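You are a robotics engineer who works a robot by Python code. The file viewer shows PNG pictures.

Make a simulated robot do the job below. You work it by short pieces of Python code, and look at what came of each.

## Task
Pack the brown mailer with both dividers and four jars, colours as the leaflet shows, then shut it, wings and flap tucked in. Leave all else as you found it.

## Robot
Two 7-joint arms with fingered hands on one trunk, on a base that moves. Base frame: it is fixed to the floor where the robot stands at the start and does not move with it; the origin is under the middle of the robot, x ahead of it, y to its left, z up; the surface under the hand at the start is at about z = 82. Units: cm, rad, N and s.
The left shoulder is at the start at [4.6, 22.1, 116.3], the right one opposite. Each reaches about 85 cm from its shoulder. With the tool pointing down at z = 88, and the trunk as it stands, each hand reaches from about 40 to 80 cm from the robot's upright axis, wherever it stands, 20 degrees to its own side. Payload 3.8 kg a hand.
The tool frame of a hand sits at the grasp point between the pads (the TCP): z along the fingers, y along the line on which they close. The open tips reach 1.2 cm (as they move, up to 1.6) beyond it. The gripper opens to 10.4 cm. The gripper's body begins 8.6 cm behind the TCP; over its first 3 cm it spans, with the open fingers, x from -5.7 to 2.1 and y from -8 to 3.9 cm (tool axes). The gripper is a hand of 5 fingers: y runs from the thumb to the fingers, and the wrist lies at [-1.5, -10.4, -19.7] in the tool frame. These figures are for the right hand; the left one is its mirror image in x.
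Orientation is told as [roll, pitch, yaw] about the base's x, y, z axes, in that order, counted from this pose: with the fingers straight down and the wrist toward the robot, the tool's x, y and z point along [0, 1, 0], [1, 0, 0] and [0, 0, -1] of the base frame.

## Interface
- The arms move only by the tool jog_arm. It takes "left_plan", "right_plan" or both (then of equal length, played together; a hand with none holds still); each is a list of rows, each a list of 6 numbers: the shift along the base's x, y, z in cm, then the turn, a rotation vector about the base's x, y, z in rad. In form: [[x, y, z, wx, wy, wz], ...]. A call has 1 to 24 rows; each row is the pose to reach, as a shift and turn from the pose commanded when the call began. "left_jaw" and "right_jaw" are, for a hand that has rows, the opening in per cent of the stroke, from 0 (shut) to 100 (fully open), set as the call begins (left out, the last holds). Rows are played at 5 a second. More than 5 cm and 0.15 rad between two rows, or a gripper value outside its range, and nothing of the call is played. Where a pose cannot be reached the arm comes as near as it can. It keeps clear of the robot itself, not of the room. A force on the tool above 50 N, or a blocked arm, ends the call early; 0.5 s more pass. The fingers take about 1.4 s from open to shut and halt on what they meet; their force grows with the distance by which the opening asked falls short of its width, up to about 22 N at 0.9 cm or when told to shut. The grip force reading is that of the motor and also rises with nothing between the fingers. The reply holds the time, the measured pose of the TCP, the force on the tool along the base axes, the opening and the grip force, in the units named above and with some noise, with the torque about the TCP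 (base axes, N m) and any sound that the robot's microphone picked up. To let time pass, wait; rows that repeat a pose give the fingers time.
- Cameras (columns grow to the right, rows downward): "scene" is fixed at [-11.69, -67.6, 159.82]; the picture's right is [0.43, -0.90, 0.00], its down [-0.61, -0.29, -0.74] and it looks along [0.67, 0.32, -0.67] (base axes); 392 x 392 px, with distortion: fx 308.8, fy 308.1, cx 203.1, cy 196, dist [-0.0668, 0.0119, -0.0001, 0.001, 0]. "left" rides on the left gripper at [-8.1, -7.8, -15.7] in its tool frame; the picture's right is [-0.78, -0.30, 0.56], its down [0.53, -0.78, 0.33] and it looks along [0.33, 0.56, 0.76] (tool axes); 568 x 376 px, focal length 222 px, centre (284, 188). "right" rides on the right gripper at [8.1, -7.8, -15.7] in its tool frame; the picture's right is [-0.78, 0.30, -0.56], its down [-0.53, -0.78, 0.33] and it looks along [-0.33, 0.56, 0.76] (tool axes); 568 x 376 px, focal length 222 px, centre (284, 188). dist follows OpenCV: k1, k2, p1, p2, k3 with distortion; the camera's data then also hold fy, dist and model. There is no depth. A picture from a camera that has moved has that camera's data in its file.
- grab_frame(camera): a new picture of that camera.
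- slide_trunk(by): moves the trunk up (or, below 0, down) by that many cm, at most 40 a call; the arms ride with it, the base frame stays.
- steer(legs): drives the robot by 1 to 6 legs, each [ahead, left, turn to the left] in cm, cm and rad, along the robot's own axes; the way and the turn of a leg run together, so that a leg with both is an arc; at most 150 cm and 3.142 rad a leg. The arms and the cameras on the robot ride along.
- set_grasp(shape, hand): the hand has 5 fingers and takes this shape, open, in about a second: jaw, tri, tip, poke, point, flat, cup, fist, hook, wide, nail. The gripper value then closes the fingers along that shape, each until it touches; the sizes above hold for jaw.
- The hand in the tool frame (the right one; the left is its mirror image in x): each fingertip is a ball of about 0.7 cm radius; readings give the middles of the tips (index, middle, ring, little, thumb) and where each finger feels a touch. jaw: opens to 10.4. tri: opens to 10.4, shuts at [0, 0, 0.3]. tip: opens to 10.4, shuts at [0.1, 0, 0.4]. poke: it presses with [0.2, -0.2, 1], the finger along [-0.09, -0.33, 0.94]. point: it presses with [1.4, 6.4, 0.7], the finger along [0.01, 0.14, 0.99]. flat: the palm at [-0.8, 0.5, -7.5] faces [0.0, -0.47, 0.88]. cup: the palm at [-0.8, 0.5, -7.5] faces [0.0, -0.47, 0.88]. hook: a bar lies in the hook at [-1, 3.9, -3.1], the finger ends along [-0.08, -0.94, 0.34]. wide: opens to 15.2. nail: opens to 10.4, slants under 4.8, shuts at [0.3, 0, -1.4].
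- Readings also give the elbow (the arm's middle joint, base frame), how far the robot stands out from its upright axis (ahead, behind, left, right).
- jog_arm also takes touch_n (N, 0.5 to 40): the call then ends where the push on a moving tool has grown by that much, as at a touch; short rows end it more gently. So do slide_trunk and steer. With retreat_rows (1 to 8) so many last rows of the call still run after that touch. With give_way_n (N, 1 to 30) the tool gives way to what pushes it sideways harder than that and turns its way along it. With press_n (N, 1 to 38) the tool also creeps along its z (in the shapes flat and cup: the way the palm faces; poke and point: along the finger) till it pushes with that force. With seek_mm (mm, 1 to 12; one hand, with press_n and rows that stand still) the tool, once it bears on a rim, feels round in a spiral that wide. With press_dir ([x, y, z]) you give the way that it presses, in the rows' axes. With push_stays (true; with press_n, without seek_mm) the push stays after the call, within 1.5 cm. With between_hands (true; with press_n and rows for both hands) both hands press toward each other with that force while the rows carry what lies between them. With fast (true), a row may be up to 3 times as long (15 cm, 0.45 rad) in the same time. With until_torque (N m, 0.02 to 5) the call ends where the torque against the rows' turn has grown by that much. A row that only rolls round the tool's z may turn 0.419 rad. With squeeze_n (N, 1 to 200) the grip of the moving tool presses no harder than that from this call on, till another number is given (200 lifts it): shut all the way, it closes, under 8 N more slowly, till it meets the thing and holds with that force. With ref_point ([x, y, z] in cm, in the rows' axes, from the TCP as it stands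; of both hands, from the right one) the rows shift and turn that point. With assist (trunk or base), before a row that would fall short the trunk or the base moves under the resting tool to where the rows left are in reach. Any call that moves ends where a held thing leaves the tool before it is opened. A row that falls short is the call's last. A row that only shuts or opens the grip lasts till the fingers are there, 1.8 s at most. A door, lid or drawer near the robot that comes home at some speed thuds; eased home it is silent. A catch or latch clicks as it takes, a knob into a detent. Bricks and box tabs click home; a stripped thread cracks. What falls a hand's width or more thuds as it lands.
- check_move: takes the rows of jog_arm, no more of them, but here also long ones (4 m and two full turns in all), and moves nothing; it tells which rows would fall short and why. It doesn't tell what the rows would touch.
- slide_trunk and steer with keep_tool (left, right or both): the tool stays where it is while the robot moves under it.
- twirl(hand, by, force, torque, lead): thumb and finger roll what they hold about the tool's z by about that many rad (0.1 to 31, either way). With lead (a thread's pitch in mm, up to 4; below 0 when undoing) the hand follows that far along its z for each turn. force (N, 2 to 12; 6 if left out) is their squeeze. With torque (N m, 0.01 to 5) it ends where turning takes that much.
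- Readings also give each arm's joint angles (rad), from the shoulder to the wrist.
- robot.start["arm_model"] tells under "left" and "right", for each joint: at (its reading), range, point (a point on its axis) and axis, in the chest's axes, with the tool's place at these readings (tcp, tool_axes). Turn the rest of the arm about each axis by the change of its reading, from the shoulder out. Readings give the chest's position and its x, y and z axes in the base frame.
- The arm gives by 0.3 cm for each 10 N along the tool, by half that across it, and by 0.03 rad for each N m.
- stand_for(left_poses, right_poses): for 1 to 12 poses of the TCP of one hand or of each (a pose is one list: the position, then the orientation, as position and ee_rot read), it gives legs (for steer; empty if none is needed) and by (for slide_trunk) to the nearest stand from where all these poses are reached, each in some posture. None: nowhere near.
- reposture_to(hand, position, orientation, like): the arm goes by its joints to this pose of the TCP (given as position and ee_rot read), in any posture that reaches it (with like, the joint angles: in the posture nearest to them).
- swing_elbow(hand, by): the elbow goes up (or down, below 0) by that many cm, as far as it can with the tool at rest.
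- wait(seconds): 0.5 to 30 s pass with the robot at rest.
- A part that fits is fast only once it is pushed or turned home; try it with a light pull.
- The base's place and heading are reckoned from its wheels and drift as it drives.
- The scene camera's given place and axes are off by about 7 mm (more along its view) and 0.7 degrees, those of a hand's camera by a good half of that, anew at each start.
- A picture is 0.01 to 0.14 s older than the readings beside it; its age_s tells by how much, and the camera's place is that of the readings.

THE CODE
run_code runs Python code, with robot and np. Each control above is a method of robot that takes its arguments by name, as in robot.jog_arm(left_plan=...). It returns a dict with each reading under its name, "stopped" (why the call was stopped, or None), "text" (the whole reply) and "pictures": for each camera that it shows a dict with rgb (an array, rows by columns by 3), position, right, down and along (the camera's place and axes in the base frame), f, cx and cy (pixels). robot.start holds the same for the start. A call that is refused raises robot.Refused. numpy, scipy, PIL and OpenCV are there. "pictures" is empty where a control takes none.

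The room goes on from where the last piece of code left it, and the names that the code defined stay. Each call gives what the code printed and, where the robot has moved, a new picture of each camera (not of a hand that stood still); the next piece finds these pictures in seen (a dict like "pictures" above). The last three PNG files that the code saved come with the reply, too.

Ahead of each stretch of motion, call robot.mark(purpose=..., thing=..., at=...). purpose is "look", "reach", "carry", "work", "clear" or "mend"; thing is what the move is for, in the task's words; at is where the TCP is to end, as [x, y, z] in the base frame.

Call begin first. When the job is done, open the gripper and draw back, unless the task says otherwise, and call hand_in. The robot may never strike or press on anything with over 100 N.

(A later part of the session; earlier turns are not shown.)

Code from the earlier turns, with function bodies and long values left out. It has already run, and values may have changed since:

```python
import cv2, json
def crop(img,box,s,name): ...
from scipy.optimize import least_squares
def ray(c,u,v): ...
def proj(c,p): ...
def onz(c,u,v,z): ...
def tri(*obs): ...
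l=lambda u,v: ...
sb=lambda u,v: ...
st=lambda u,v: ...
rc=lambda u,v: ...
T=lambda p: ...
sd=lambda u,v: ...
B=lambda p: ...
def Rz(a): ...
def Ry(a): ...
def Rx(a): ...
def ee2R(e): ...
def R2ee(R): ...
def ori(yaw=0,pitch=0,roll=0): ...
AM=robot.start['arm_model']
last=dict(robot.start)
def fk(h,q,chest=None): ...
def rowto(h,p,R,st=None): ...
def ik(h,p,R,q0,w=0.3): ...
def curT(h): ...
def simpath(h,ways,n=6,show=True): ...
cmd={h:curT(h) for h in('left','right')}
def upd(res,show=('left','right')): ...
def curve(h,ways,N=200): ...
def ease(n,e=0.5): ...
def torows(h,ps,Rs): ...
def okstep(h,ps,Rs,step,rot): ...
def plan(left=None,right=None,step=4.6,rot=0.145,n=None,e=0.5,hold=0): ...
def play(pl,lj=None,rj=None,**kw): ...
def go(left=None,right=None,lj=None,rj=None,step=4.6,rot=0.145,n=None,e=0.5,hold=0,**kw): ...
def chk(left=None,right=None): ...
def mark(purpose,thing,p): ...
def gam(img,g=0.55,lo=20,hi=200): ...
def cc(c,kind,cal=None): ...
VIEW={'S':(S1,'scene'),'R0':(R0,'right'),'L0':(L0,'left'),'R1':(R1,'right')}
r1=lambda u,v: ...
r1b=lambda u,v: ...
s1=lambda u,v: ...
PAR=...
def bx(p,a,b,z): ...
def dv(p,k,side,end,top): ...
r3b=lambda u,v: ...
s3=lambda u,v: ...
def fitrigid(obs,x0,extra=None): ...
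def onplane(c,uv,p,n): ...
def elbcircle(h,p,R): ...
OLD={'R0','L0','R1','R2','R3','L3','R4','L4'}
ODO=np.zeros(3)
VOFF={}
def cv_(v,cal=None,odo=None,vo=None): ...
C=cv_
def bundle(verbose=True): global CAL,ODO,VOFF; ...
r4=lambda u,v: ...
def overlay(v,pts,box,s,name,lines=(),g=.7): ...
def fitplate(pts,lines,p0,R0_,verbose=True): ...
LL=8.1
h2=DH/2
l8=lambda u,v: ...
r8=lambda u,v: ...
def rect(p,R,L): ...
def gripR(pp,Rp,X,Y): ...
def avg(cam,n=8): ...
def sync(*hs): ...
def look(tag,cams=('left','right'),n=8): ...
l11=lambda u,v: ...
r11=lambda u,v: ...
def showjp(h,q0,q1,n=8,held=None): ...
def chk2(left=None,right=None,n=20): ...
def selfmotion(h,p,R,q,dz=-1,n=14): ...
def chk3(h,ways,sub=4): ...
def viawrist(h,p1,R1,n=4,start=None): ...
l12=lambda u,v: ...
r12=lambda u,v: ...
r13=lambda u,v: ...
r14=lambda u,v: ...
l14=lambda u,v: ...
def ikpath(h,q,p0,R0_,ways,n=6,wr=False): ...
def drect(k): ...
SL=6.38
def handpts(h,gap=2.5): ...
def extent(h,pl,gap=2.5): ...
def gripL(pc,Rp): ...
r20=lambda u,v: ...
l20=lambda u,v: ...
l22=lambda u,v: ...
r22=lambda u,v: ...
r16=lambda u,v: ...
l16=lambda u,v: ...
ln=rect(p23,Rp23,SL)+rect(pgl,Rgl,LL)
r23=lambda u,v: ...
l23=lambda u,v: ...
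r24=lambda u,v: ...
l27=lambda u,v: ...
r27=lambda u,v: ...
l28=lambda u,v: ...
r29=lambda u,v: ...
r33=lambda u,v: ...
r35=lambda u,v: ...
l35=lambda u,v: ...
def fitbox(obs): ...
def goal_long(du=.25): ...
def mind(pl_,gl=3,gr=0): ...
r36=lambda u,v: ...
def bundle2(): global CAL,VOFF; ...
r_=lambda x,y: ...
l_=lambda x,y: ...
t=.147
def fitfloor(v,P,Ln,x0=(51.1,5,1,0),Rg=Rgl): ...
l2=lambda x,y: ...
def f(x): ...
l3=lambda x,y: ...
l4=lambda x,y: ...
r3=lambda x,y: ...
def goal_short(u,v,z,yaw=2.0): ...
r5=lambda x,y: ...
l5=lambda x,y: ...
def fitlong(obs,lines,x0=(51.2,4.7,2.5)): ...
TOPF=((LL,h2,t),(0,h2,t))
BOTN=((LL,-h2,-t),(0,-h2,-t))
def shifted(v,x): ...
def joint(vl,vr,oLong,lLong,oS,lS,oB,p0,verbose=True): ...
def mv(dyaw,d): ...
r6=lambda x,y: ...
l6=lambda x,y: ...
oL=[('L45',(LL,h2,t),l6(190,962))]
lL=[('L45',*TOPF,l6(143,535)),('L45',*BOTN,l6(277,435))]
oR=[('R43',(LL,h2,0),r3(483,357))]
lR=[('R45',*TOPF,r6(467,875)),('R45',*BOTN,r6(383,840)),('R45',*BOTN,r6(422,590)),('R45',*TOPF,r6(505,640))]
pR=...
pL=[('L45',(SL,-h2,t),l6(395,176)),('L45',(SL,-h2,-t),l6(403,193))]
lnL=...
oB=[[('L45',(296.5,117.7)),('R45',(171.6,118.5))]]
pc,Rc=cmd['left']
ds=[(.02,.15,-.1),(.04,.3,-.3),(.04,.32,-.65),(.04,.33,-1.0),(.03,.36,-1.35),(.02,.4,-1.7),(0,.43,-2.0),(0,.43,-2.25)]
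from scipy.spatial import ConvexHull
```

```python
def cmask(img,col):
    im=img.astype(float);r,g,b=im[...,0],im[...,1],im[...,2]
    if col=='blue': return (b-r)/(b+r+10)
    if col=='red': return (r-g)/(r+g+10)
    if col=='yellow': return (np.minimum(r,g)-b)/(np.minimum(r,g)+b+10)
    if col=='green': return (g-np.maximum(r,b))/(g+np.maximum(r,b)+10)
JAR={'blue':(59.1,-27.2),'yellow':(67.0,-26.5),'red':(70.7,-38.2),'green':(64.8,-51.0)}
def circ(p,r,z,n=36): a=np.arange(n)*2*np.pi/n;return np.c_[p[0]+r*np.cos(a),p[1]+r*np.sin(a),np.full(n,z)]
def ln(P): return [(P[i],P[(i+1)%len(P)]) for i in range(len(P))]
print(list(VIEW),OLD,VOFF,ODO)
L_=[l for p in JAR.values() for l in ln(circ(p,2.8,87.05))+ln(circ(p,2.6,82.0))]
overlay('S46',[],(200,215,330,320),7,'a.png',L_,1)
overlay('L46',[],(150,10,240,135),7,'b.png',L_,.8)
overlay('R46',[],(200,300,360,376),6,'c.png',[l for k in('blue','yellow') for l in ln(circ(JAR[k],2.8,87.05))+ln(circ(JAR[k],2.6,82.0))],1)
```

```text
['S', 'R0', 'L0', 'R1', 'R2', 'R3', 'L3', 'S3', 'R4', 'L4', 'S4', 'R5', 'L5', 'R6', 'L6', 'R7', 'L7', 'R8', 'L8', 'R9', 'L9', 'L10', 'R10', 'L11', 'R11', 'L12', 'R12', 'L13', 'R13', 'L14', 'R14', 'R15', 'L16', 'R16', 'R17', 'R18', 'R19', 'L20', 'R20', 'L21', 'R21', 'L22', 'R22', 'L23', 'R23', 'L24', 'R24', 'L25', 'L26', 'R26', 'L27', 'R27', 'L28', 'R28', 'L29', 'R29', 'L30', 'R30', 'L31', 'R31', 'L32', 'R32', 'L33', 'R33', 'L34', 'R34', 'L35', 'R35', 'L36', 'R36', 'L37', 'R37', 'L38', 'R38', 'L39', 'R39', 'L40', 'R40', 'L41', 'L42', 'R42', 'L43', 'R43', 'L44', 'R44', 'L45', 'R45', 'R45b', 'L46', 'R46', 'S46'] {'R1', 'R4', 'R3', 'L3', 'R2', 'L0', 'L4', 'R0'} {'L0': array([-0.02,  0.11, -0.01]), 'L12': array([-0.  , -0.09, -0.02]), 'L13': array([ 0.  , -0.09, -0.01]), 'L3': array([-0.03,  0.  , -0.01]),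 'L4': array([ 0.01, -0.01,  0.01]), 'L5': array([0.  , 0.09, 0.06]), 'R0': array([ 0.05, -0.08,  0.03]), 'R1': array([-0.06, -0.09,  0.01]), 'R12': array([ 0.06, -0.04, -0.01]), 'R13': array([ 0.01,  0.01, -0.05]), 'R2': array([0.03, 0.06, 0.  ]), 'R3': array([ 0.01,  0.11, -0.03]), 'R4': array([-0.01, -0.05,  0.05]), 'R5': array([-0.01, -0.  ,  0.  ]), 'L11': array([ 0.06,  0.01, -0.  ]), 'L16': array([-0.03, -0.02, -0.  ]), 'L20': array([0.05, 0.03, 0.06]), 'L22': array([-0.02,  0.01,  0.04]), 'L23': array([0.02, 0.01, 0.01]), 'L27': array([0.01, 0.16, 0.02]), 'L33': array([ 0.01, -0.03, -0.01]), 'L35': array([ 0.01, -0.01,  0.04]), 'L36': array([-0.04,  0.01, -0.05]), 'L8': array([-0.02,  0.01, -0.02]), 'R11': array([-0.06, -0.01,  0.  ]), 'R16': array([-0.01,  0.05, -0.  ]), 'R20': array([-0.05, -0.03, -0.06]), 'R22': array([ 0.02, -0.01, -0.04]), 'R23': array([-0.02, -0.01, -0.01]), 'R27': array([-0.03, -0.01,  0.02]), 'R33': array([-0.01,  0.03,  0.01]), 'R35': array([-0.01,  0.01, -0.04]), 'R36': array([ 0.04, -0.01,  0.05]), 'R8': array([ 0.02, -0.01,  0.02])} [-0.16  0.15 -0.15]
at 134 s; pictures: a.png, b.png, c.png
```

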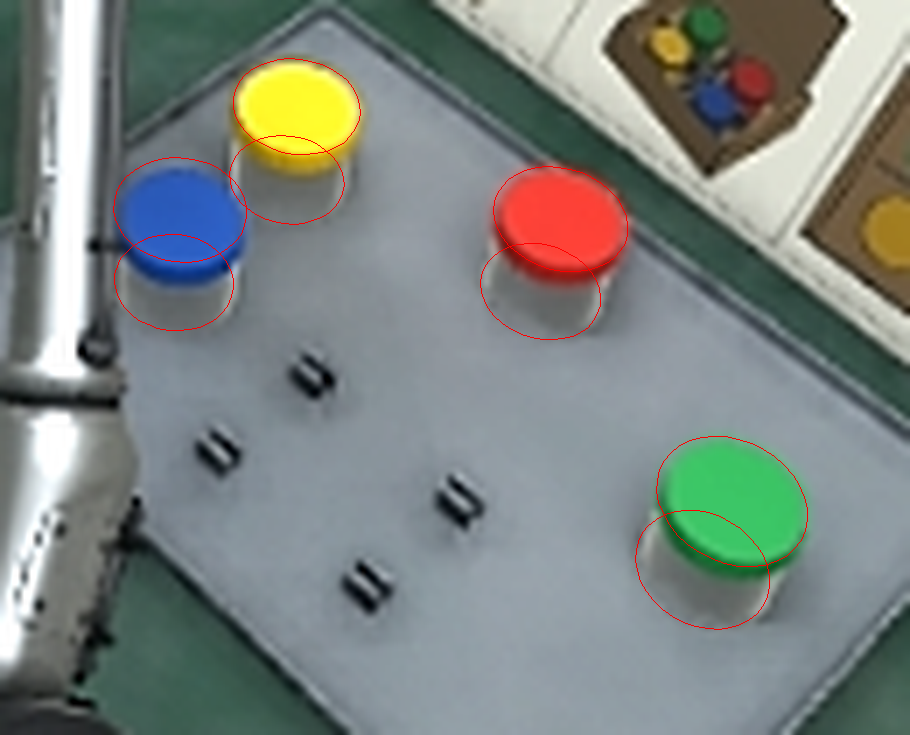

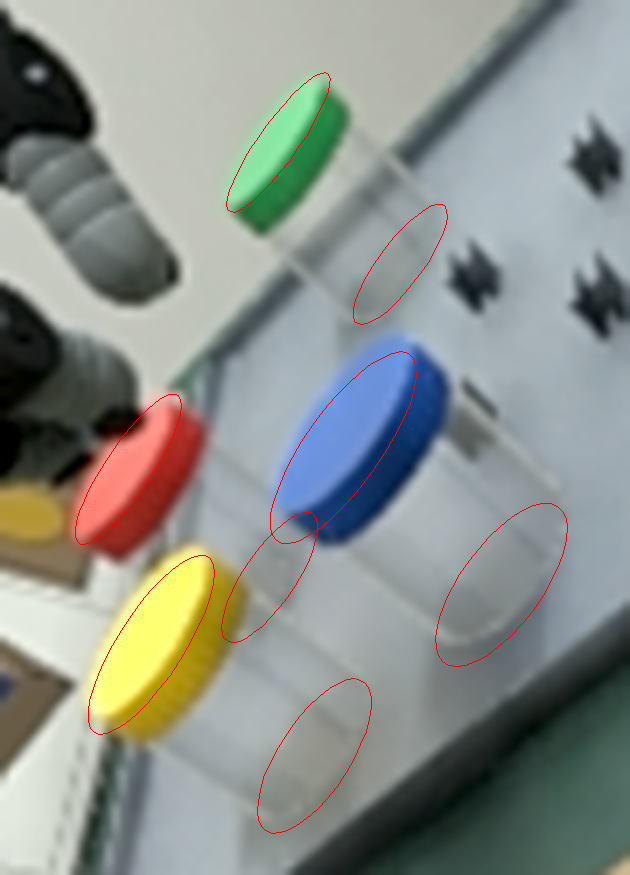

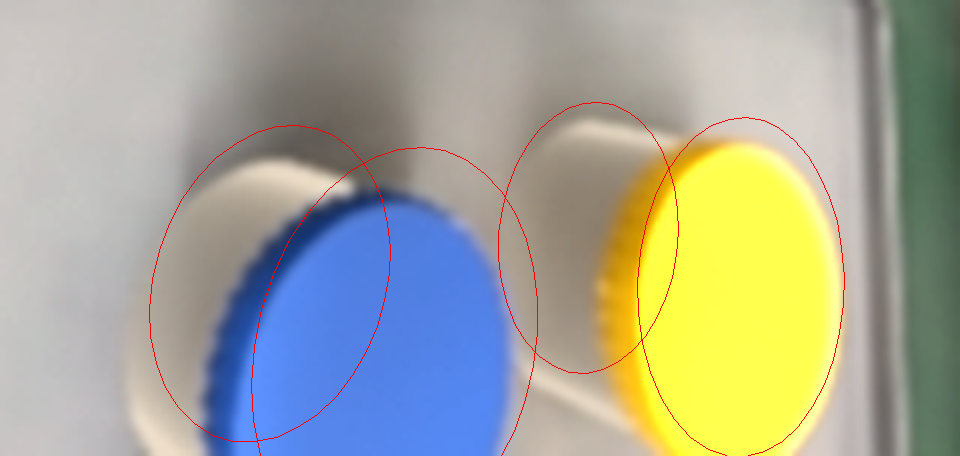

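```python
JAR={'blue':(58.7,-27.7),'yellow':(66.9,-26.9),'red':(70.6,-38.3),'green':(64.7,-50.9)}
CELL={'green':(3.5,3.45),'yellow':(-2.95,3.45),'red':(3.5,-3.75),'blue':(-2.95,-3.6)}
OR={'green':((40,0,-15),(100,0,-15)),'yellow':((70,0,0),(90,0,0)),'red':((55,0,-15),(100,0,-15)),'blue':((60,0,0),(60,0,0))}
q=np.array(last['right_joint angles']);p0,R0c=cmd['right']
for k in('green','yellow','red','blue'):
    Ra,Rb=ori(*OR[k][0]),ori(*OR[k][1]);a=np.r_[JAR[k],86.55];b=bx(PAR,*CELL[k],86.65)
    for nm,ways in(('pick',[(a+[0,0,7],Ra),(a,Ra)]),('place',[(a+[0,0,8],Ra),(b+[0,0,8],Rb),(b,Rb)]),('up',[(b+[0,0,6],Rb)])):
        q,info=ikpath('right',q,p0,R0c,ways);p0,R0c=ways[-1];print(k,nm,q,{k_:float(v) for k_,v in info.items()})
pl0,Rl0=cmd['left']
for tgt,Rt in(((47,24,97),ori(-60)),((50,24,96),ori(-45)),((50,22,98),ori(-75))):
    print(ikpath('left',np.array(last['left_joint angles']),pl0,Rl0,[(pl0+[0,0,7],Rl0),(tgt,Rt)]))
print(np.array(AM['right']['range']).T)
```

```text
green pick [ 0.1   0.78  0.55  1.59  0.95 -1.28 -0.76] {'err': 0.0, 'tr': 2.8, 'ev': -48.0, 'ez': 96.0, 'j6': 1.28, 'mg': 0.41}
green place [ 0.89  0.14 -0.59  1.35  0.81 -1.3  -0.84] {'err': 0.0, 'tr': 5.3, 'ev': -27.0, 'ez': 96.0, 'j6': 1.3, 'mg': 0.48}
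green up [ 0.98  0.13 -0.57  1.39  0.83 -1.41 -0.78] {'err': 0.0, 'tr': 0.4, 'ev': -27.0, 'ez': 97.0, 'j6': 1.32, 'mg': 0.53}
yellow pick [ 0.71  0.63 -0.04  1.28  1.09 -1.5  -0.89] {'err': 0.0, 'tr': 2.7, 'ev': -31.0, 'ez': 98.0, 'j6': 1.47, 'mg': 0.38}
yellow place [ 0.82  0.12 -0.59  1.47  0.81 -1.42 -0.5 ] {'err': 0.0, 'tr': 3.4, 'ev': -26.0, 'ez': 95.0, 'j6': 1.42, 'mg': 0.36}
yellow up [ 0.91  0.11 -0.56  1.52  0.84 -1.54 -0.43] {'err': 0.0, 'tr': 0.4, 'ev': -27.0, 'ez': 96.0, 'j6': 1.44, 'mg': 0.47}
red pick [ 0.5   0.74  0.14  1.4   0.94 -1.28 -0.87] {'err': 0.0, 'tr': 3.4, 'ev': -32.0, 'ez': 96.0, 'j6': 1.28, 'mg': 0.42}
red place [ 0.76  0.29 -0.49  1.56  0.87 -1.37 -0.87] {'err': 0.0, 'tr': 3.2, 'ev': -32.0, 'ez': 95.0, 'j6': 1.31, 'mg': 0.47}
red up [ 0.86  0.29 -0.47  1.61  0.9  -1.49 -0.81] {'err': 0.0, 'tr': 0.4, 'ev': -32.0, 'ez': 95.0, 'j6': 1.39, 'mg': 0.52}
blue pick [ 0.31  0.6   0.18  1.79  1.   -1.51 -0.59] {'err': 0.0, 'tr': 2.9, 'ev': -36.0, 'ez': 93.0, 'j6': 1.51, 'mg': 0.35}
blue place [ 0.59  0.25 -0.52  1.86  0.49 -1.46  0.02] {'err': 0.0, 'tr': 3.9, 'ev': -31.0, 'ez': 92.0, 'j6': 1.46, 'mg': 0.33}
blue up [ 0.7   0.22 -0.49  1.9   0.53 -1.61  0.05] {'err': 0.0, 'tr': 0.4, 'ev': -32.0, 'ez': 92.0, 'j6': 1.49, 'mg': 0.39}
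(array([ 1.28,  0.58, -0.79,  1.15,  1.58, -1.57, -1.02]), {'err': np.float64(0.0), 'tr': np.float64(1.2), 'ev': 29, 'ez': 102, 'j6': np.float64(1.41), 'mg': np.float64(0.44)})
(array([ 1.27,  0.56, -0.8 ,  1.16,  1.47, -1.42, -0.79]), {'err': np.float64(0.0), 'tr': np.float64(1.4), 'ev': 29, 'ez': 102, 'j6': np.float64(1.41), 'mg': np.float64(0.52)})
(array([ 1.46,  0.36, -0.85,  0.77,  1.59, -1.71, -1.34]), {'err': np.float64(0.0), 'tr': np.float64(2.0), 'ev': 25, 'ez': 102, 'j6': np.float64(1.41), 'mg': np.float64(0.3)})
[[-1.15 -0.4  -2.57  0.03 -2.86 -2.01 -3.  ]
 [ 2.97  2.57  2.57  2.51  2.86  2.01  3.  ]]
at 134 s; pictures: none, as the robot has not moved
```

```python
Ra=ori(40,0,-15);a=np.r_[JAR['green'],86.55]
hov=a-Ra[:,2]*4.5
plR=plan(right=[((60,-36,95),ori(57,0,-8)),(hov,Ra)],n=14)
n=len(plR['right'][0]);k=3
pl0,Rl0=cmd['left']
plL=plan(left=[(pl0+[0,0,3.5],Rl0),(pl0+[0,.5,7.5],Rl0),((49,15,95.5),ori(-62)),((50,24,96),ori(-48))],n=n-k)
print(n,len(plL['left'][0]))
assert len(plL['left'][0])==n-k
PL={'left':(np.array([pl0]*k+list(plL['left'][0])),[Rl0]*k+list(plL['left'][1])),'right':plR['right']}
extent('left',PL,2);print(PL['left'][0])
mark('reach','green jar',hov)
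play(PL,lj=20,rj=76)
look('47')
crop(gam(VIEW['R47'][0]['rgb'],.9),(0,0,568,376),2,'a.png')
crop(gam(VIEW['L47'][0]['rgb'],.7),(0,0,568,376),2,'b.png')
```

```text
14 11
left n 14 max u near lid 55.5 max v 37.5 min z 83.3
[[47.96  4.66 84.54]
 [47.96  4.66 84.54]
 [47.96  4.66 84.54]
 [47.96  4.66 86.05]
 [47.96  4.66 88.08]
 [47.96  4.89 90.82]
 [47.99  5.66 92.73]
 [48.25  8.19 94.06]
 [48.65 11.81 95.02]
 [49.02 15.18 95.52]
 [49.32 17.96 95.76]
 [49.6  20.43 95.91]
 [49.83 22.47 95.98]
 [50.   24.   96.  ]]
left p [49.95 24.13 95.96] eul [  0.2  -0.3 -47.8] F [ 0.26 -0.11  0.4 ] tq [0.0, 0.01, -0.03] gap 1.94 grip 0.0 elb [ 12.  29. 108.] q [1.279, 0.552, -0.789, 1.127, 1.487, -1.447, -0.855]
right p [ 64.08 -49.94  90.84] eul [-15.2  -0.3  40.3] F [ 0.39 -0.92 -0.1 ] tq [0.01, 0.0, 0.01] gap 7.89 grip 0.0 elb [ 23. -55.  98.] q [0.086, 0.841, 0.569, 1.677, 0.988, -1.351, -0.677]
  | left joints allow a turn about the tool's z of: [0.524, -3.142]
  | right joints allow a turn about the tool's z of: [4.189, -2.618]
  | stops so far: 1
at 137 s; pictures: scene, right, left, a.png, b.png
```

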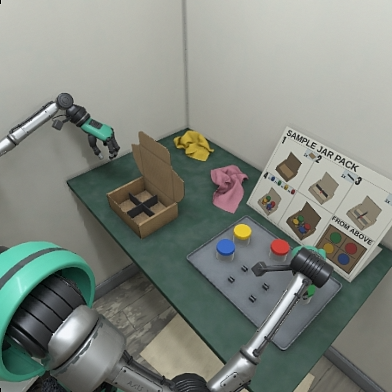

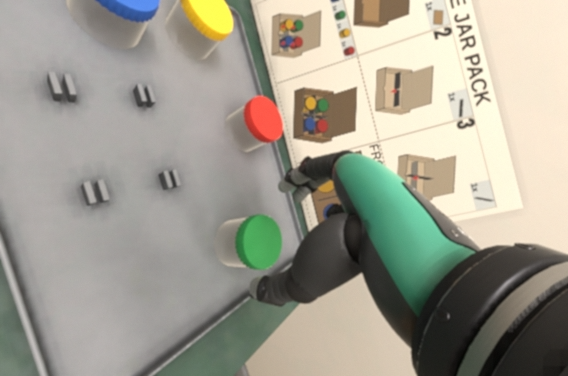

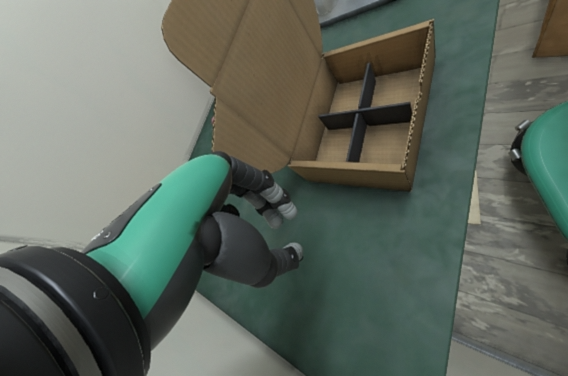

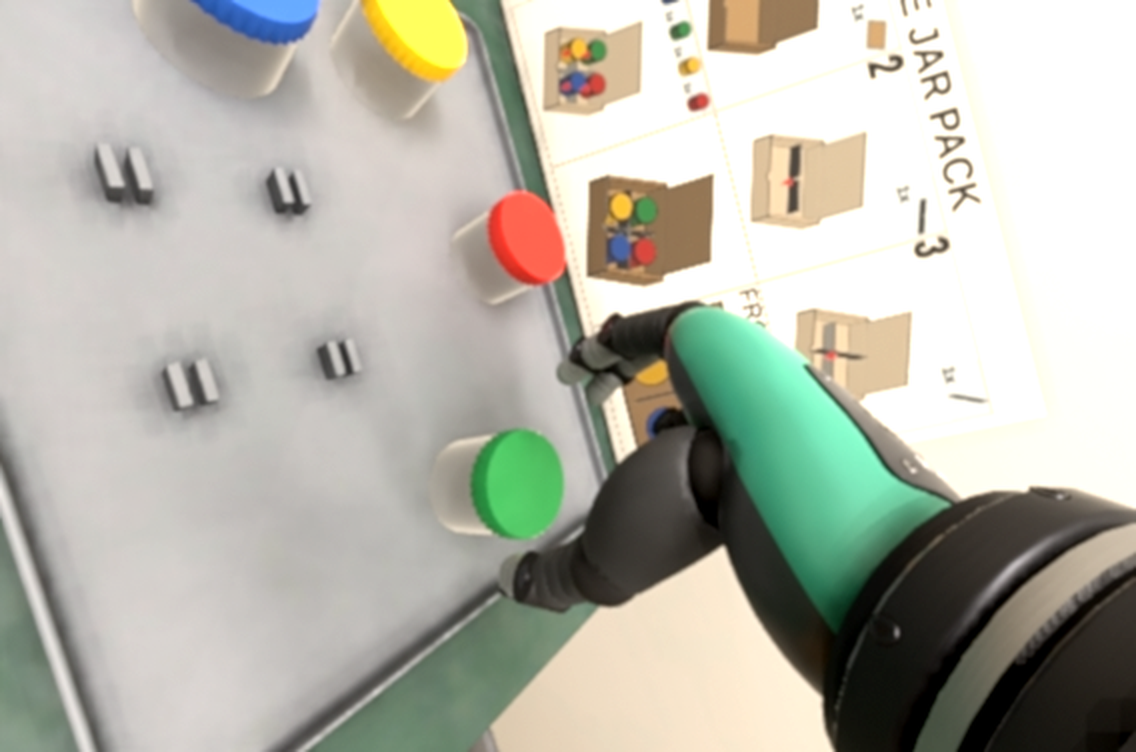

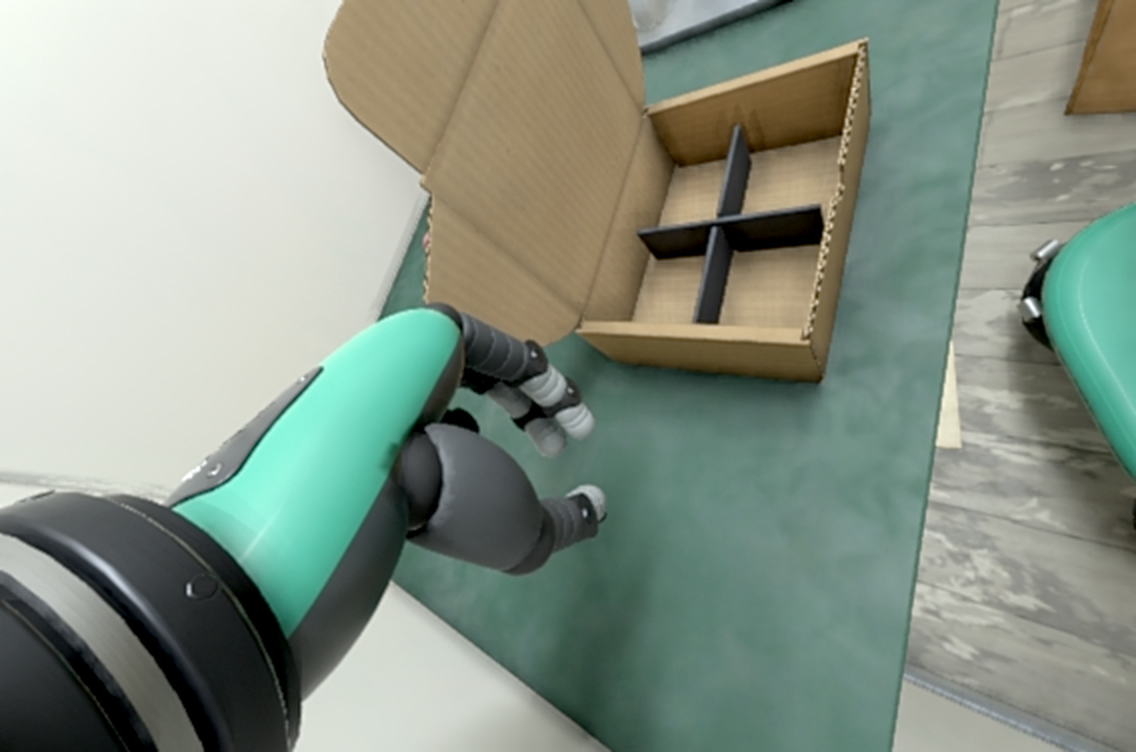

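```python
def contour(v,col,p,z=86.55,S=4):
    img=VIEW[v][0]['rgb'];c=C(v);P=np.array([proj(c,q) for q in np.r_[circ(p,4,z+1),circ(p,4,z-1)]])
    x0,y0=np.maximum(P.min(0).astype(int),0);x1,y1=np.minimum(P.max(0).astype(int)+1,img.shape[1::-1])
    if x1-x0<5 or y1-y0<5: return np.zeros((0,2))
    sub=cv2.resize(img[y0:y1,x0:x1],None,fx=S,fy=S,interpolation=cv2.INTER_CUBIC);m=cmask(sub,col)
    cx,cy=((proj(c,np.r_[p,z+.5])-[x0,y0])*S).astype(int);cx=min(max(cx,3),m.shape[1]-4);cy=min(max(cy,3),m.shape[0]-4)
    hi=np.median(m[cy-3:cy+4,cx-3:cx+4]);lo=np.percentile(m,20);bw=(m>(hi+lo)/2).astype(np.uint8)
    nl,lab=cv2.connectedComponents(bw);bw=(lab==lab[cy,cx]).astype(np.uint8)
    cs=max(cv2.findContours(bw,cv2.RETR_EXTERNAL,cv2.CHAIN_APPROX_NONE)[0],key=len)[:,0].astype(float)
    ok=(cs[:,0]>2)&(cs[:,1]>2)&(cs[:,0]<m.shape[1]-3)&(cs[:,1]<m.shape[0]-3)
    return ((cs[ok]+.5)/S+[x0,y0])[::6]
def sil(c,p,r,z,th,off=np.zeros(3)):
    P=np.array([proj(c,q-off) for q in np.r_[circ(p,r,z,48),circ(p,r,z-th,48)]]);H=ConvexHull(P);return H.equations
def sres(eq,pts): return (pts@eq[:,:2].T+eq[:,2]).max(1)
obs=[('R47',k) for k in JAR]+[('R46','blue'),('R46','yellow')]+[(v,k) for v in('L44','L45','L46') for k in('blue','yellow','green')]+[('L46','red')]
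CT={(v,k):contour(v,k,JAR[k]) for v,k in obs};vs=sorted({v for v,k in obs});ks=list(JAR)
def f(x):
    e=[]
    for v,k in obs:
        i=ks.index(k);j=vs.index(v);pts=CT[v,k]
        e+=list(sres(sil(C(v),x[2*i:2*i+2],x[8],x[9],x[10],x[11+3*j:14+3*j]),pts)*np.sqrt(10/len(pts)))
    return np.r_[e,x[11:]/.15*.5]
s=least_squares(f,np.r_[np.ravel([JAR[k] for k in ks]),2.8,87.05,1,np.zeros(3*len(vs))],loss='soft_l1',f_scale=.3);x=s.x
print(dict(zip(ks,x[:8].reshape(4,2))),'r,z,th',x[8:11],dict(zip(vs,x[11:].reshape(-1,3))),np.std(s.fun))
JF=dict(zip(ks,x[:8].reshape(4,2)));off=x[11:].reshape(-1,3)[vs.index('R47')]
overlay('R47',[],(60,0,300,280),3.6,'a.png',[l for p in JF.values() for l in ln(circ(p,x[8],x[9])-off)+ln(circ(p,x[8],x[9]-x[10])-off)+ln(circ(p,2.6,82.0)-off)],1)
crop(gam(VIEW['L47'][0]['rgb'],.7),(280,10,445,200),5.5,'b.png')
```

```text
{'blue': array([ 58.84, -27.81]), 'yellow': array([ 66.93, -26.87]), 'red': array([ 70.77, -38.32]), 'green': array([ 64.9 , -51.12])} r,z,th [ 2.62 87.22  1.12] {'L44': array([-0.1 , -0.03, -0.02]), 'L45': array([-0.03,  0.02,  0.01]), 'L46': array([-0.05, -0.04,  0.01]), 'R46': array([0.09, 0.07, 0.14]), 'R47': array([ 0.16, -0.  , -0.12])} 0.17727495228900475
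at 137 s; pictures: a.png, b.png
```

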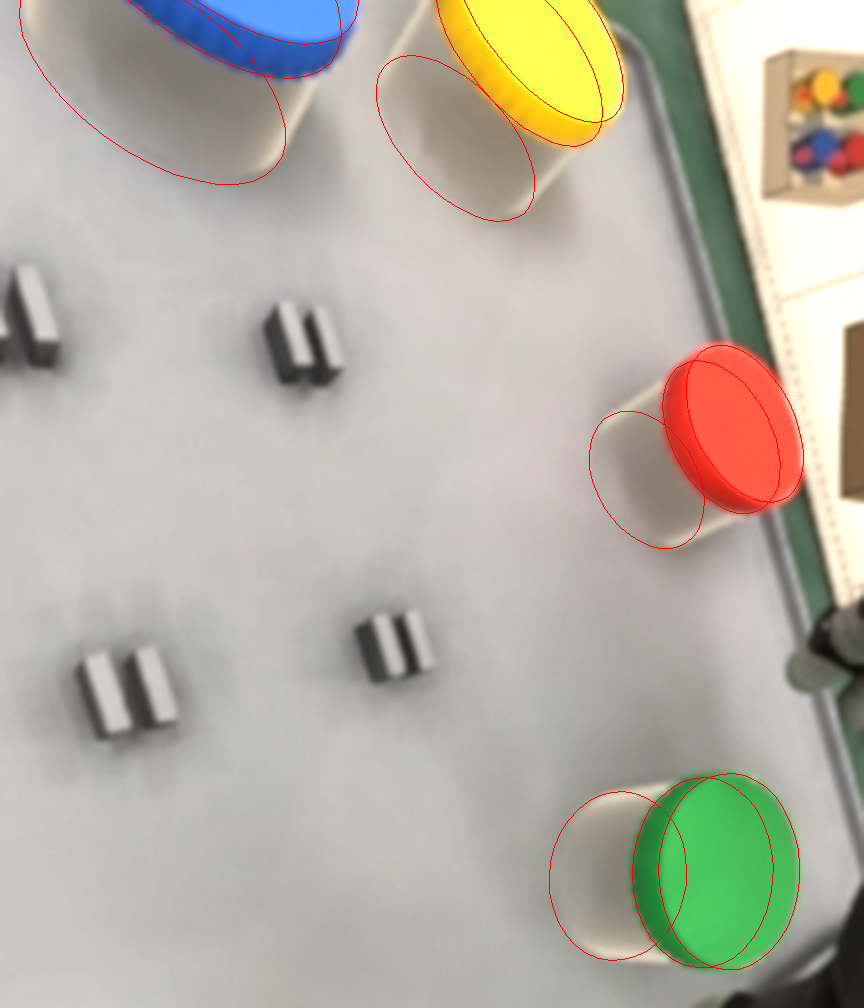

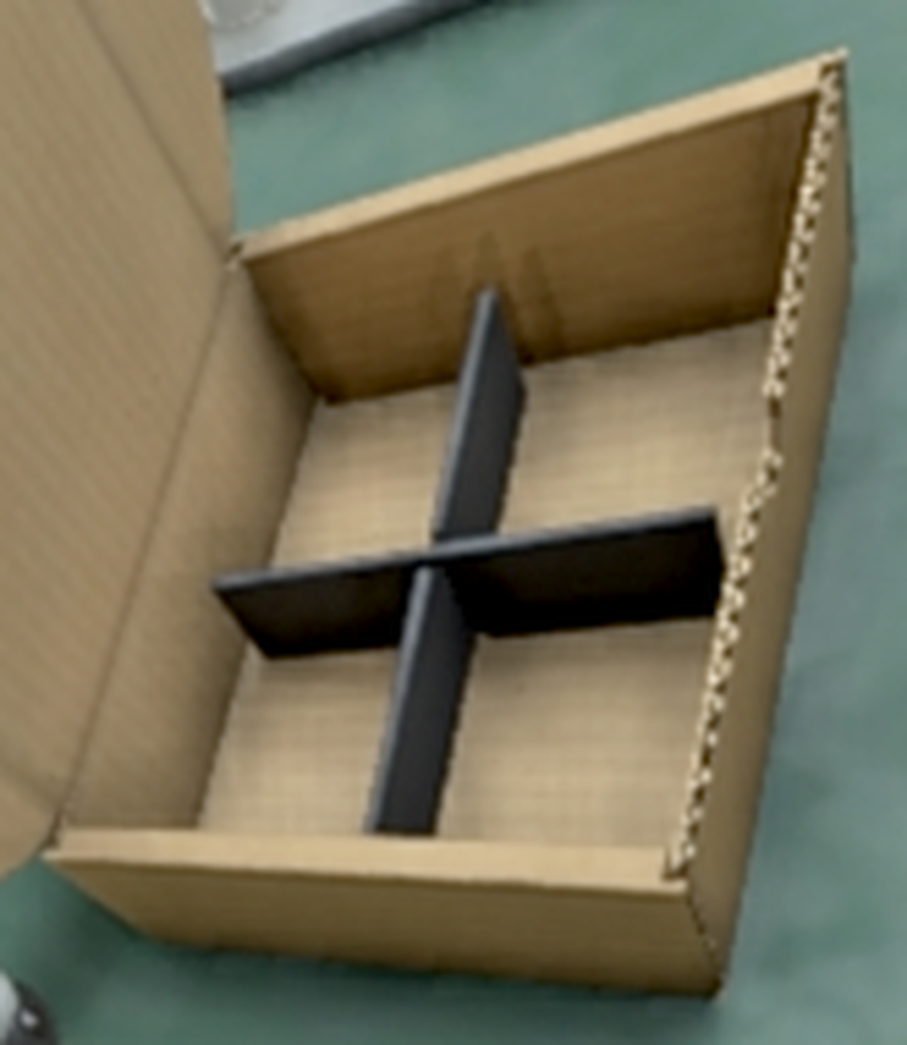

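```python
l7=lambda x,y:(280+x/5.5,10+y/5.5)
def tobox(p):
    d=Rz(-PAR['ba'])@(np.array(p)-[PAR['bu'],PAR['bv'],0]);return d
for nm,uv,z in(('Sback',(213,583),85.92),('Sfront',(713,512),85.92),('Lright',(487,290),85.92),('ctr',(430,555),85.92),('Lleft',(370,828),85.92),('FRt',(848,47),88.25),('FLt',(686,893),88.25),('BLt',(42,856),88.25),('BRt',(232,238),88.25),('BRf',(318,404),82.1)):
    print(nm,tobox(onz(C('L47'),*l7(*uv),z)))
RJ=2.62
def jgrip(c,R,z=86.68): return np.r_[c,z]-.35*R[:,2]+.08*R[:,0]-.08*R[:,1]
g=jgrip(JF['green']-[.1,0],Ra);print(g)
mark('reach','green jar',g)
go(right=[(g,Ra)],n=4)
go(right=[cmd['right']],n=1,rj=0,squeeze_n=8)
look('48',('right',))
overlay('R48',[],(200,130,360,300),5.5,'a.png',ln(circ(JF['green'],RJ,87.25))+ln(circ(JF['green'],RJ,86.13)),1)
print(last['right_fingertips'])
```

```text
Sback [ 6.45  0.14 85.92]
Sfront [-6.21 -0.25 85.92]
Lright [ 0.39 -8.3  85.92]
ctr [ 0.15  0.03 85.92]
Lleft [-0.03  7.69 85.92]
FRt [ -7.63 -10.22  88.25]
FLt [-7.52  9.91 88.25]
BLt [ 7.66  9.8  88.25]
BRt [  7.59 -10.17  88.25]
BRf [ 7.08 -9.28 82.1 ]
[ 64.63 -51.05  87.  ]
right p [ 64.73 -51.18  87.05] eul [-15.4  -0.2  40.1] F [-0.22  0.01  0.1 ] tq [0.0, -0.01, -0.01] gap 7.89 grip 0.0 elb [ 23. -54.  97.] q [0.08, 0.812, 0.541, 1.595, 0.976, -1.267, -0.747]
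  | right joints allow a turn about the tool's z of: [4.014, -2.443]
  | stops so far: 1
right p [ 64.73 -51.18  87.05] eul [-15.4  -0.2  40.1] F [-0.03 -0.45 -0.1 ] tq [-0.01, 0.02, 0.0] gap 4.81 grip 8.4 elb [ 23. -54.  97.] q [0.08, 0.812, 0.541, 1.595, 0.976, -1.267, -0.747]
  | left_mean force: [-0.2, 0.01, -0.19]
  | right_mean force: [0.06, -0.05, 0.14]
  | right_touch: [[0.66, 2.59, 0.38], [-0.71, 2.59, 0.37], -, -, [-0.12, -2.68, 0.3]]
  | right joints allow a turn about the tool's z of: [4.014, -2.443]
  | stops so far: 1
[[0.9, 3.04, 0.4], [-0.78, 3.1, 0.36], [-2.43, -0.73, -5.79], [-3.54, -0.86, -6.45], [-0.05, -3.22, 0.3]]
at 140 s; pictures: scene, right, a.png
```

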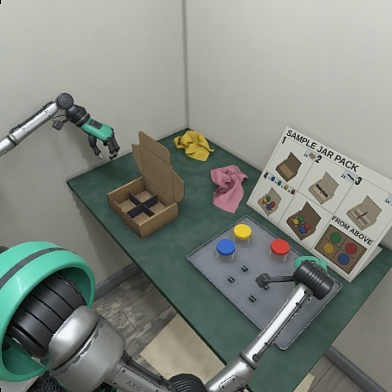

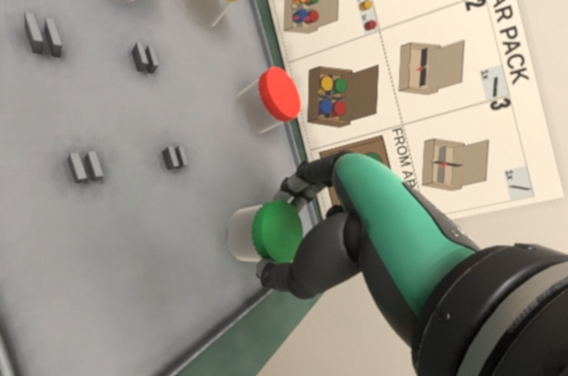

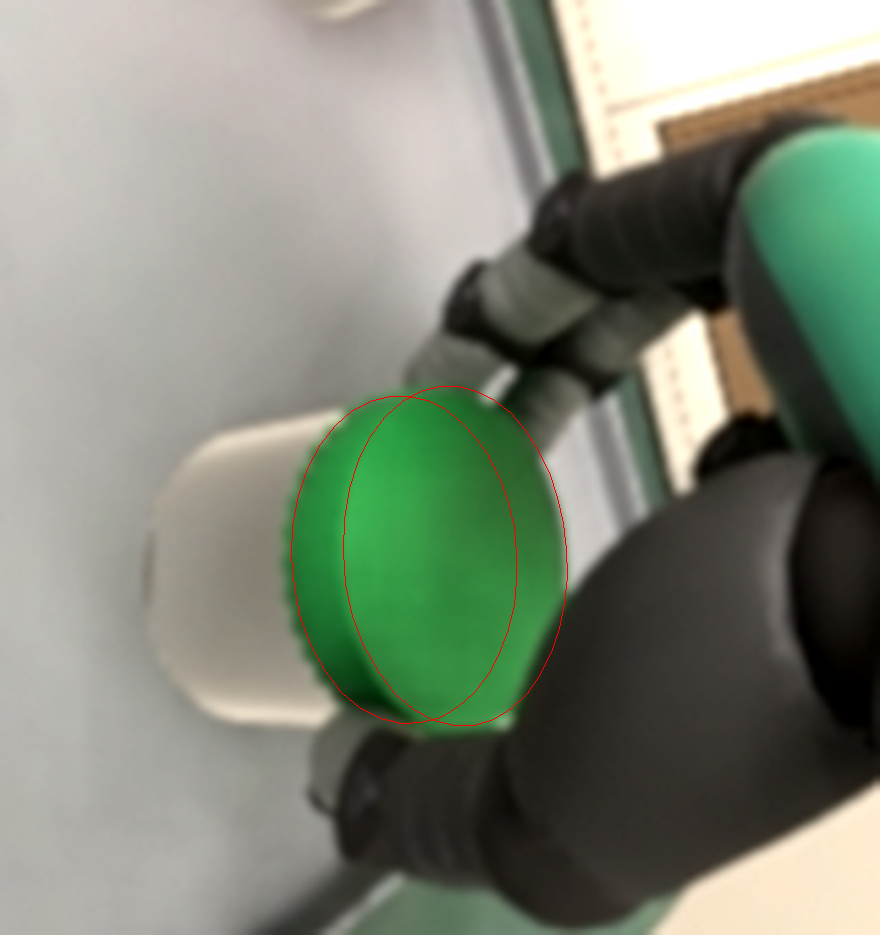

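```python
pm,Rm=curT('right');c=C('R48');r8=lambda x,y:(200+x/5.5,130+y/5.5)
for nm,uv,X in(('tip',(432,372),.9),('DIP',(478,295),.9),('DIPout',(470,262),.9),('PIP',(575,213),.9),('PIPout',(572,173),.9),('mid out',(700,140),.9),('MCP out',(800,115),.9),('th tip',(335,770),0),('th IP',(385,800),0),('th IP out',(375,866),0),('th prox out',(480,885),0),('th mcp out',(590,925),0)):
    print(nm,Rm.T@(onplane(c,r8(*uv),pm+Rm[:,0]*X,Rm[:,0])-pm))
jin=Rm.T@(np.r_[JF['green'],87.25]-pm);print(jin)
```

```text
tip [0.9  3.53 1.24]
DIP [0.9  5.   0.53]
DIPout [0.9  6.23 1.43]
PIP [ 0.9   5.63 -2.03]
PIPout [ 0.9   6.92 -1.44]
mid out [ 0.9   5.46 -5.05]
MCP out [ 0.9   4.6  -7.14]
th tip [ 0.   -3.32  1.36]
th IP [-0.   -3.83 -0.45]
th IP out [-0.   -4.71 -0.76]
th prox out [-0.   -4.9  -3.29]
th mcp out [ 0.   -5.24 -5.4 ]
[-0.12  0.17 -0.17]
at 140 s; pictures: none, as the robot has not moved
```

```python
def jgoal(a,b,R,ztop): return bx(PAR,a,b,ztop)-R@jin
Rb=ori(100,0,-15);gb=jgoal(3.35,3.5,Rb,87.35);print(gb)
p0,R0c=cmd['right']
waysR=[(p0+[0,0,3.5],R0c),((62.5,-47,94),ori(46,0,-15)),((54,-24,96),ori(72,0,-15)),((52.3,-6,95.3),ori(92,0,-15)),((53.3,6,94.2),Rb),(gb+[0,0,4.9],Rb)]
PL=plan(right=waysR);extent('right',PL,5);n=len(PL['right'][0])
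print(mind({'left':(np.array([cmd['left'][0]]*n),[cmd['left'][1]]*n),'right':PL['right']},2,5).min(),chk2(right=waysR));print(PL['right'][0])
extent('right',{'right':([gb],[Rb])},5)
```

```text
[54.15  8.42 87.15]
right n 20 max u near lid 57.5 max v 14.0 min z 87.6
6.7 every row is in reach
[[ 64.63 -51.05  89.06]
 [ 64.57 -50.94  91.04]
 [ 63.58 -49.13  93.01]
 [ 62.25 -46.45  94.12]
 [ 60.93 -43.63  94.63]
 [ 59.41 -40.33  95.09]
 [ 57.81 -36.62  95.48]
 [ 56.26 -32.6   95.76]
 [ 54.93 -28.39  95.94]
 [ 54.02 -24.16  96.  ]
 [ 53.42 -19.94  95.95]
 [ 52.89 -15.7   95.8 ]
 [ 52.51 -11.56  95.61]
 [ 52.32  -7.61  95.39]
 [ 52.34  -3.88  95.19]
 [ 52.54  -0.31  94.99]
 [ 52.85   2.8   94.72]
 [ 53.18   5.29  94.35]
 [ 53.6    7.11  93.52]
 [ 54.15   8.42  92.05]]
right n 1 max u near lid 57.5 max v 14.0 min z 85.7
at 140 s; pictures: scene
```

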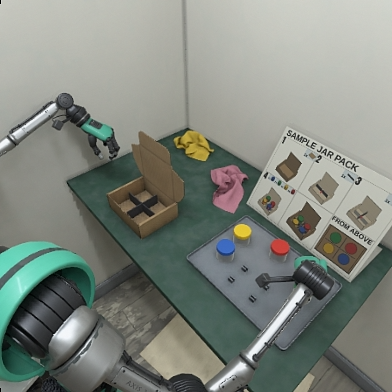

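```python
mark('carry','green jar',gb)
play(PL)
look('49')
crop(gam(VIEW['R49'][0]['rgb'],.8),(100,90,400,376),3.3,'a.png')
crop(gam(VIEW['L49'][0]['rgb'],.7),(230,0,445,200),4.8,'b.png')
```

```text
right p [54.25  8.31 91.94] eul [-15.6   0.   99.8] F [-0.27  0.64 -0.1 ] tq [-0.04, -0.01, -0.02] gap 4.65 grip 8.4 elb [ 36. -29. 100.] q [1.016, 0.216, -0.682, 1.415, 0.913, -1.335, -0.721]
  | right_touch: [[0.77, 2.44, 0.44], [-0.72, 2.52, 0.44], -, -, [-0.11, -2.73, 0.26]]
  | right joints allow a turn about the tool's z of: [2.443, -1.222]
  | stops so far: 1
at 145 s; pictures: scene, right, a.png, b.png
```

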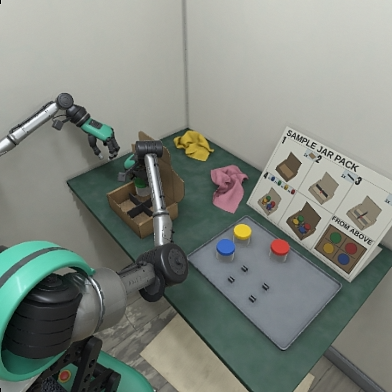

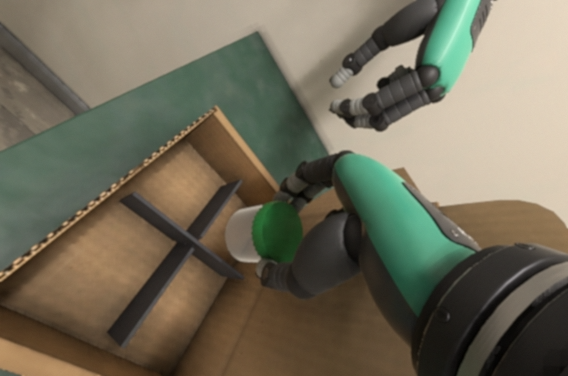

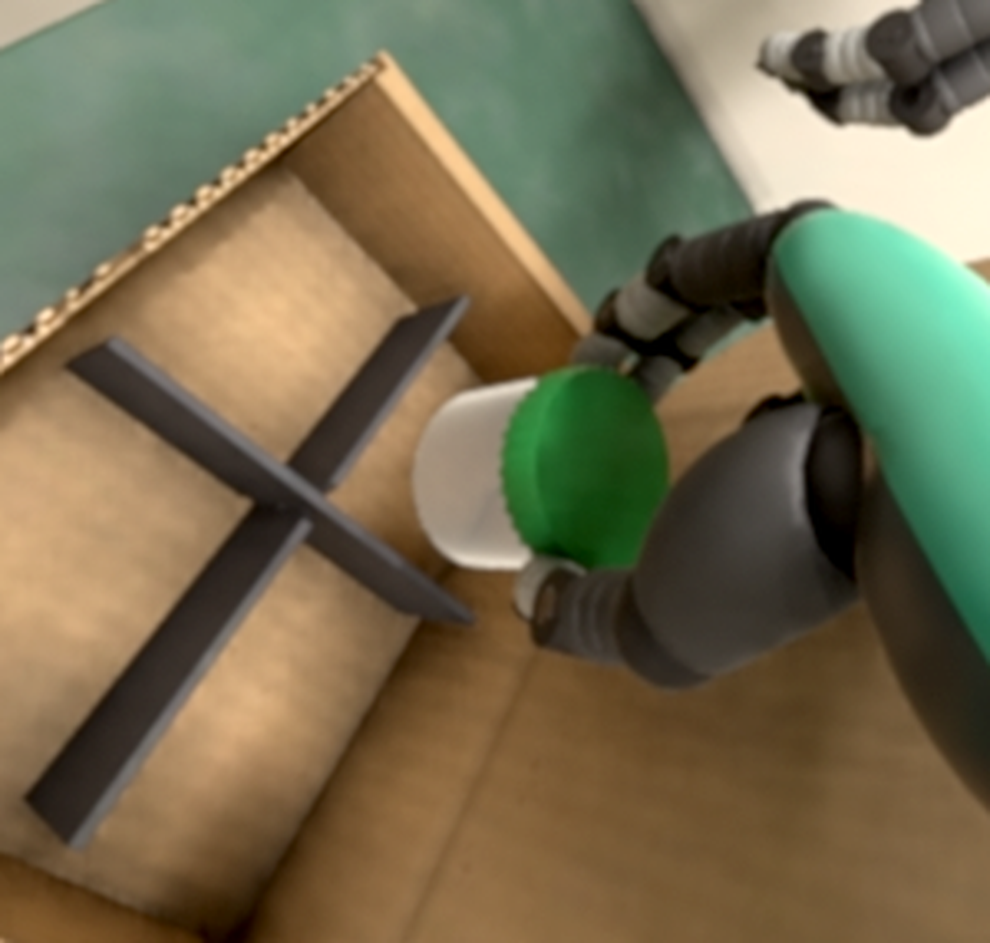

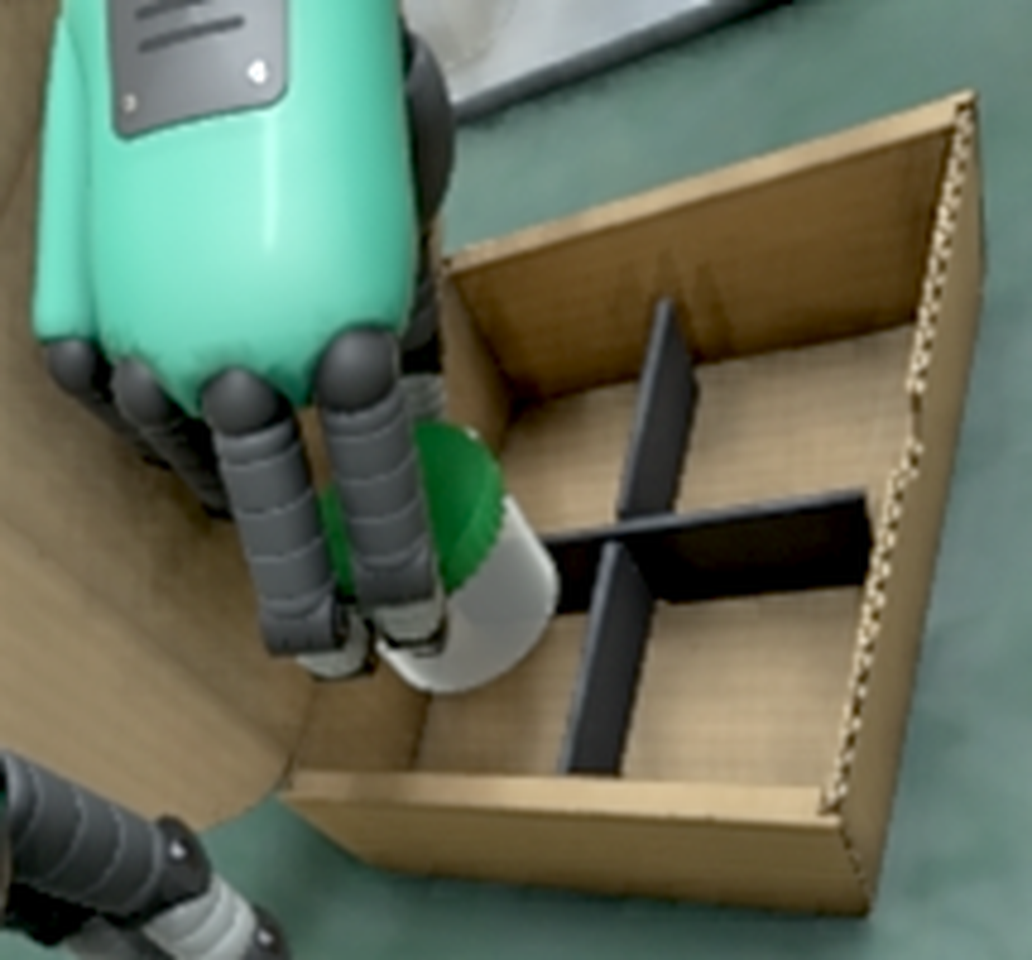

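```python
r9=lambda x,y:(100+x/3.3,90+y/3.3)
for nm,uv,z in(('Sback',(476,619),85.92),('Sfront',(112,340),85.92),('Lright',(80,848),85.92),('ctr',(315,505),85.92),('Lleft',(467,297),85.92),('FLt',(385,50),88.25),('FLti',(380,88),88.25),('wall in',(580,338),88.25)):
    print(nm,tobox(onz(C('R49'),*r9(*uv),z)))
pm,Rm=curT('right');top=pm+Rm@jin;print('jar',tobox(top))
L_=ln(circ(top,RJ,top[2]))+ln(circ(top,2.5,top[2]-5.25))
overlay('R49',[],(190,160,340,310),6,'a.png',L_,.8);overlay('L49',[],(270,60,380,170),8,'b.png',L_,.7)
```

```text
Sback [ 6.65  0.02 85.92]
Sfront [-6.19 -0.41 85.92]
Lright [ 0.51 -8.35 85.92]
ctr [ 0.15 -0.39 85.92]
Lleft [ 0.06  7.89 85.92]
FLt [-7.38  9.79 88.25]
FLti [-6.71  8.72 88.25]
wall in [ 3.3   8.61 88.25]
jar [ 3.44  3.39 92.14]
at 145 s; pictures: a.png, b.png
```

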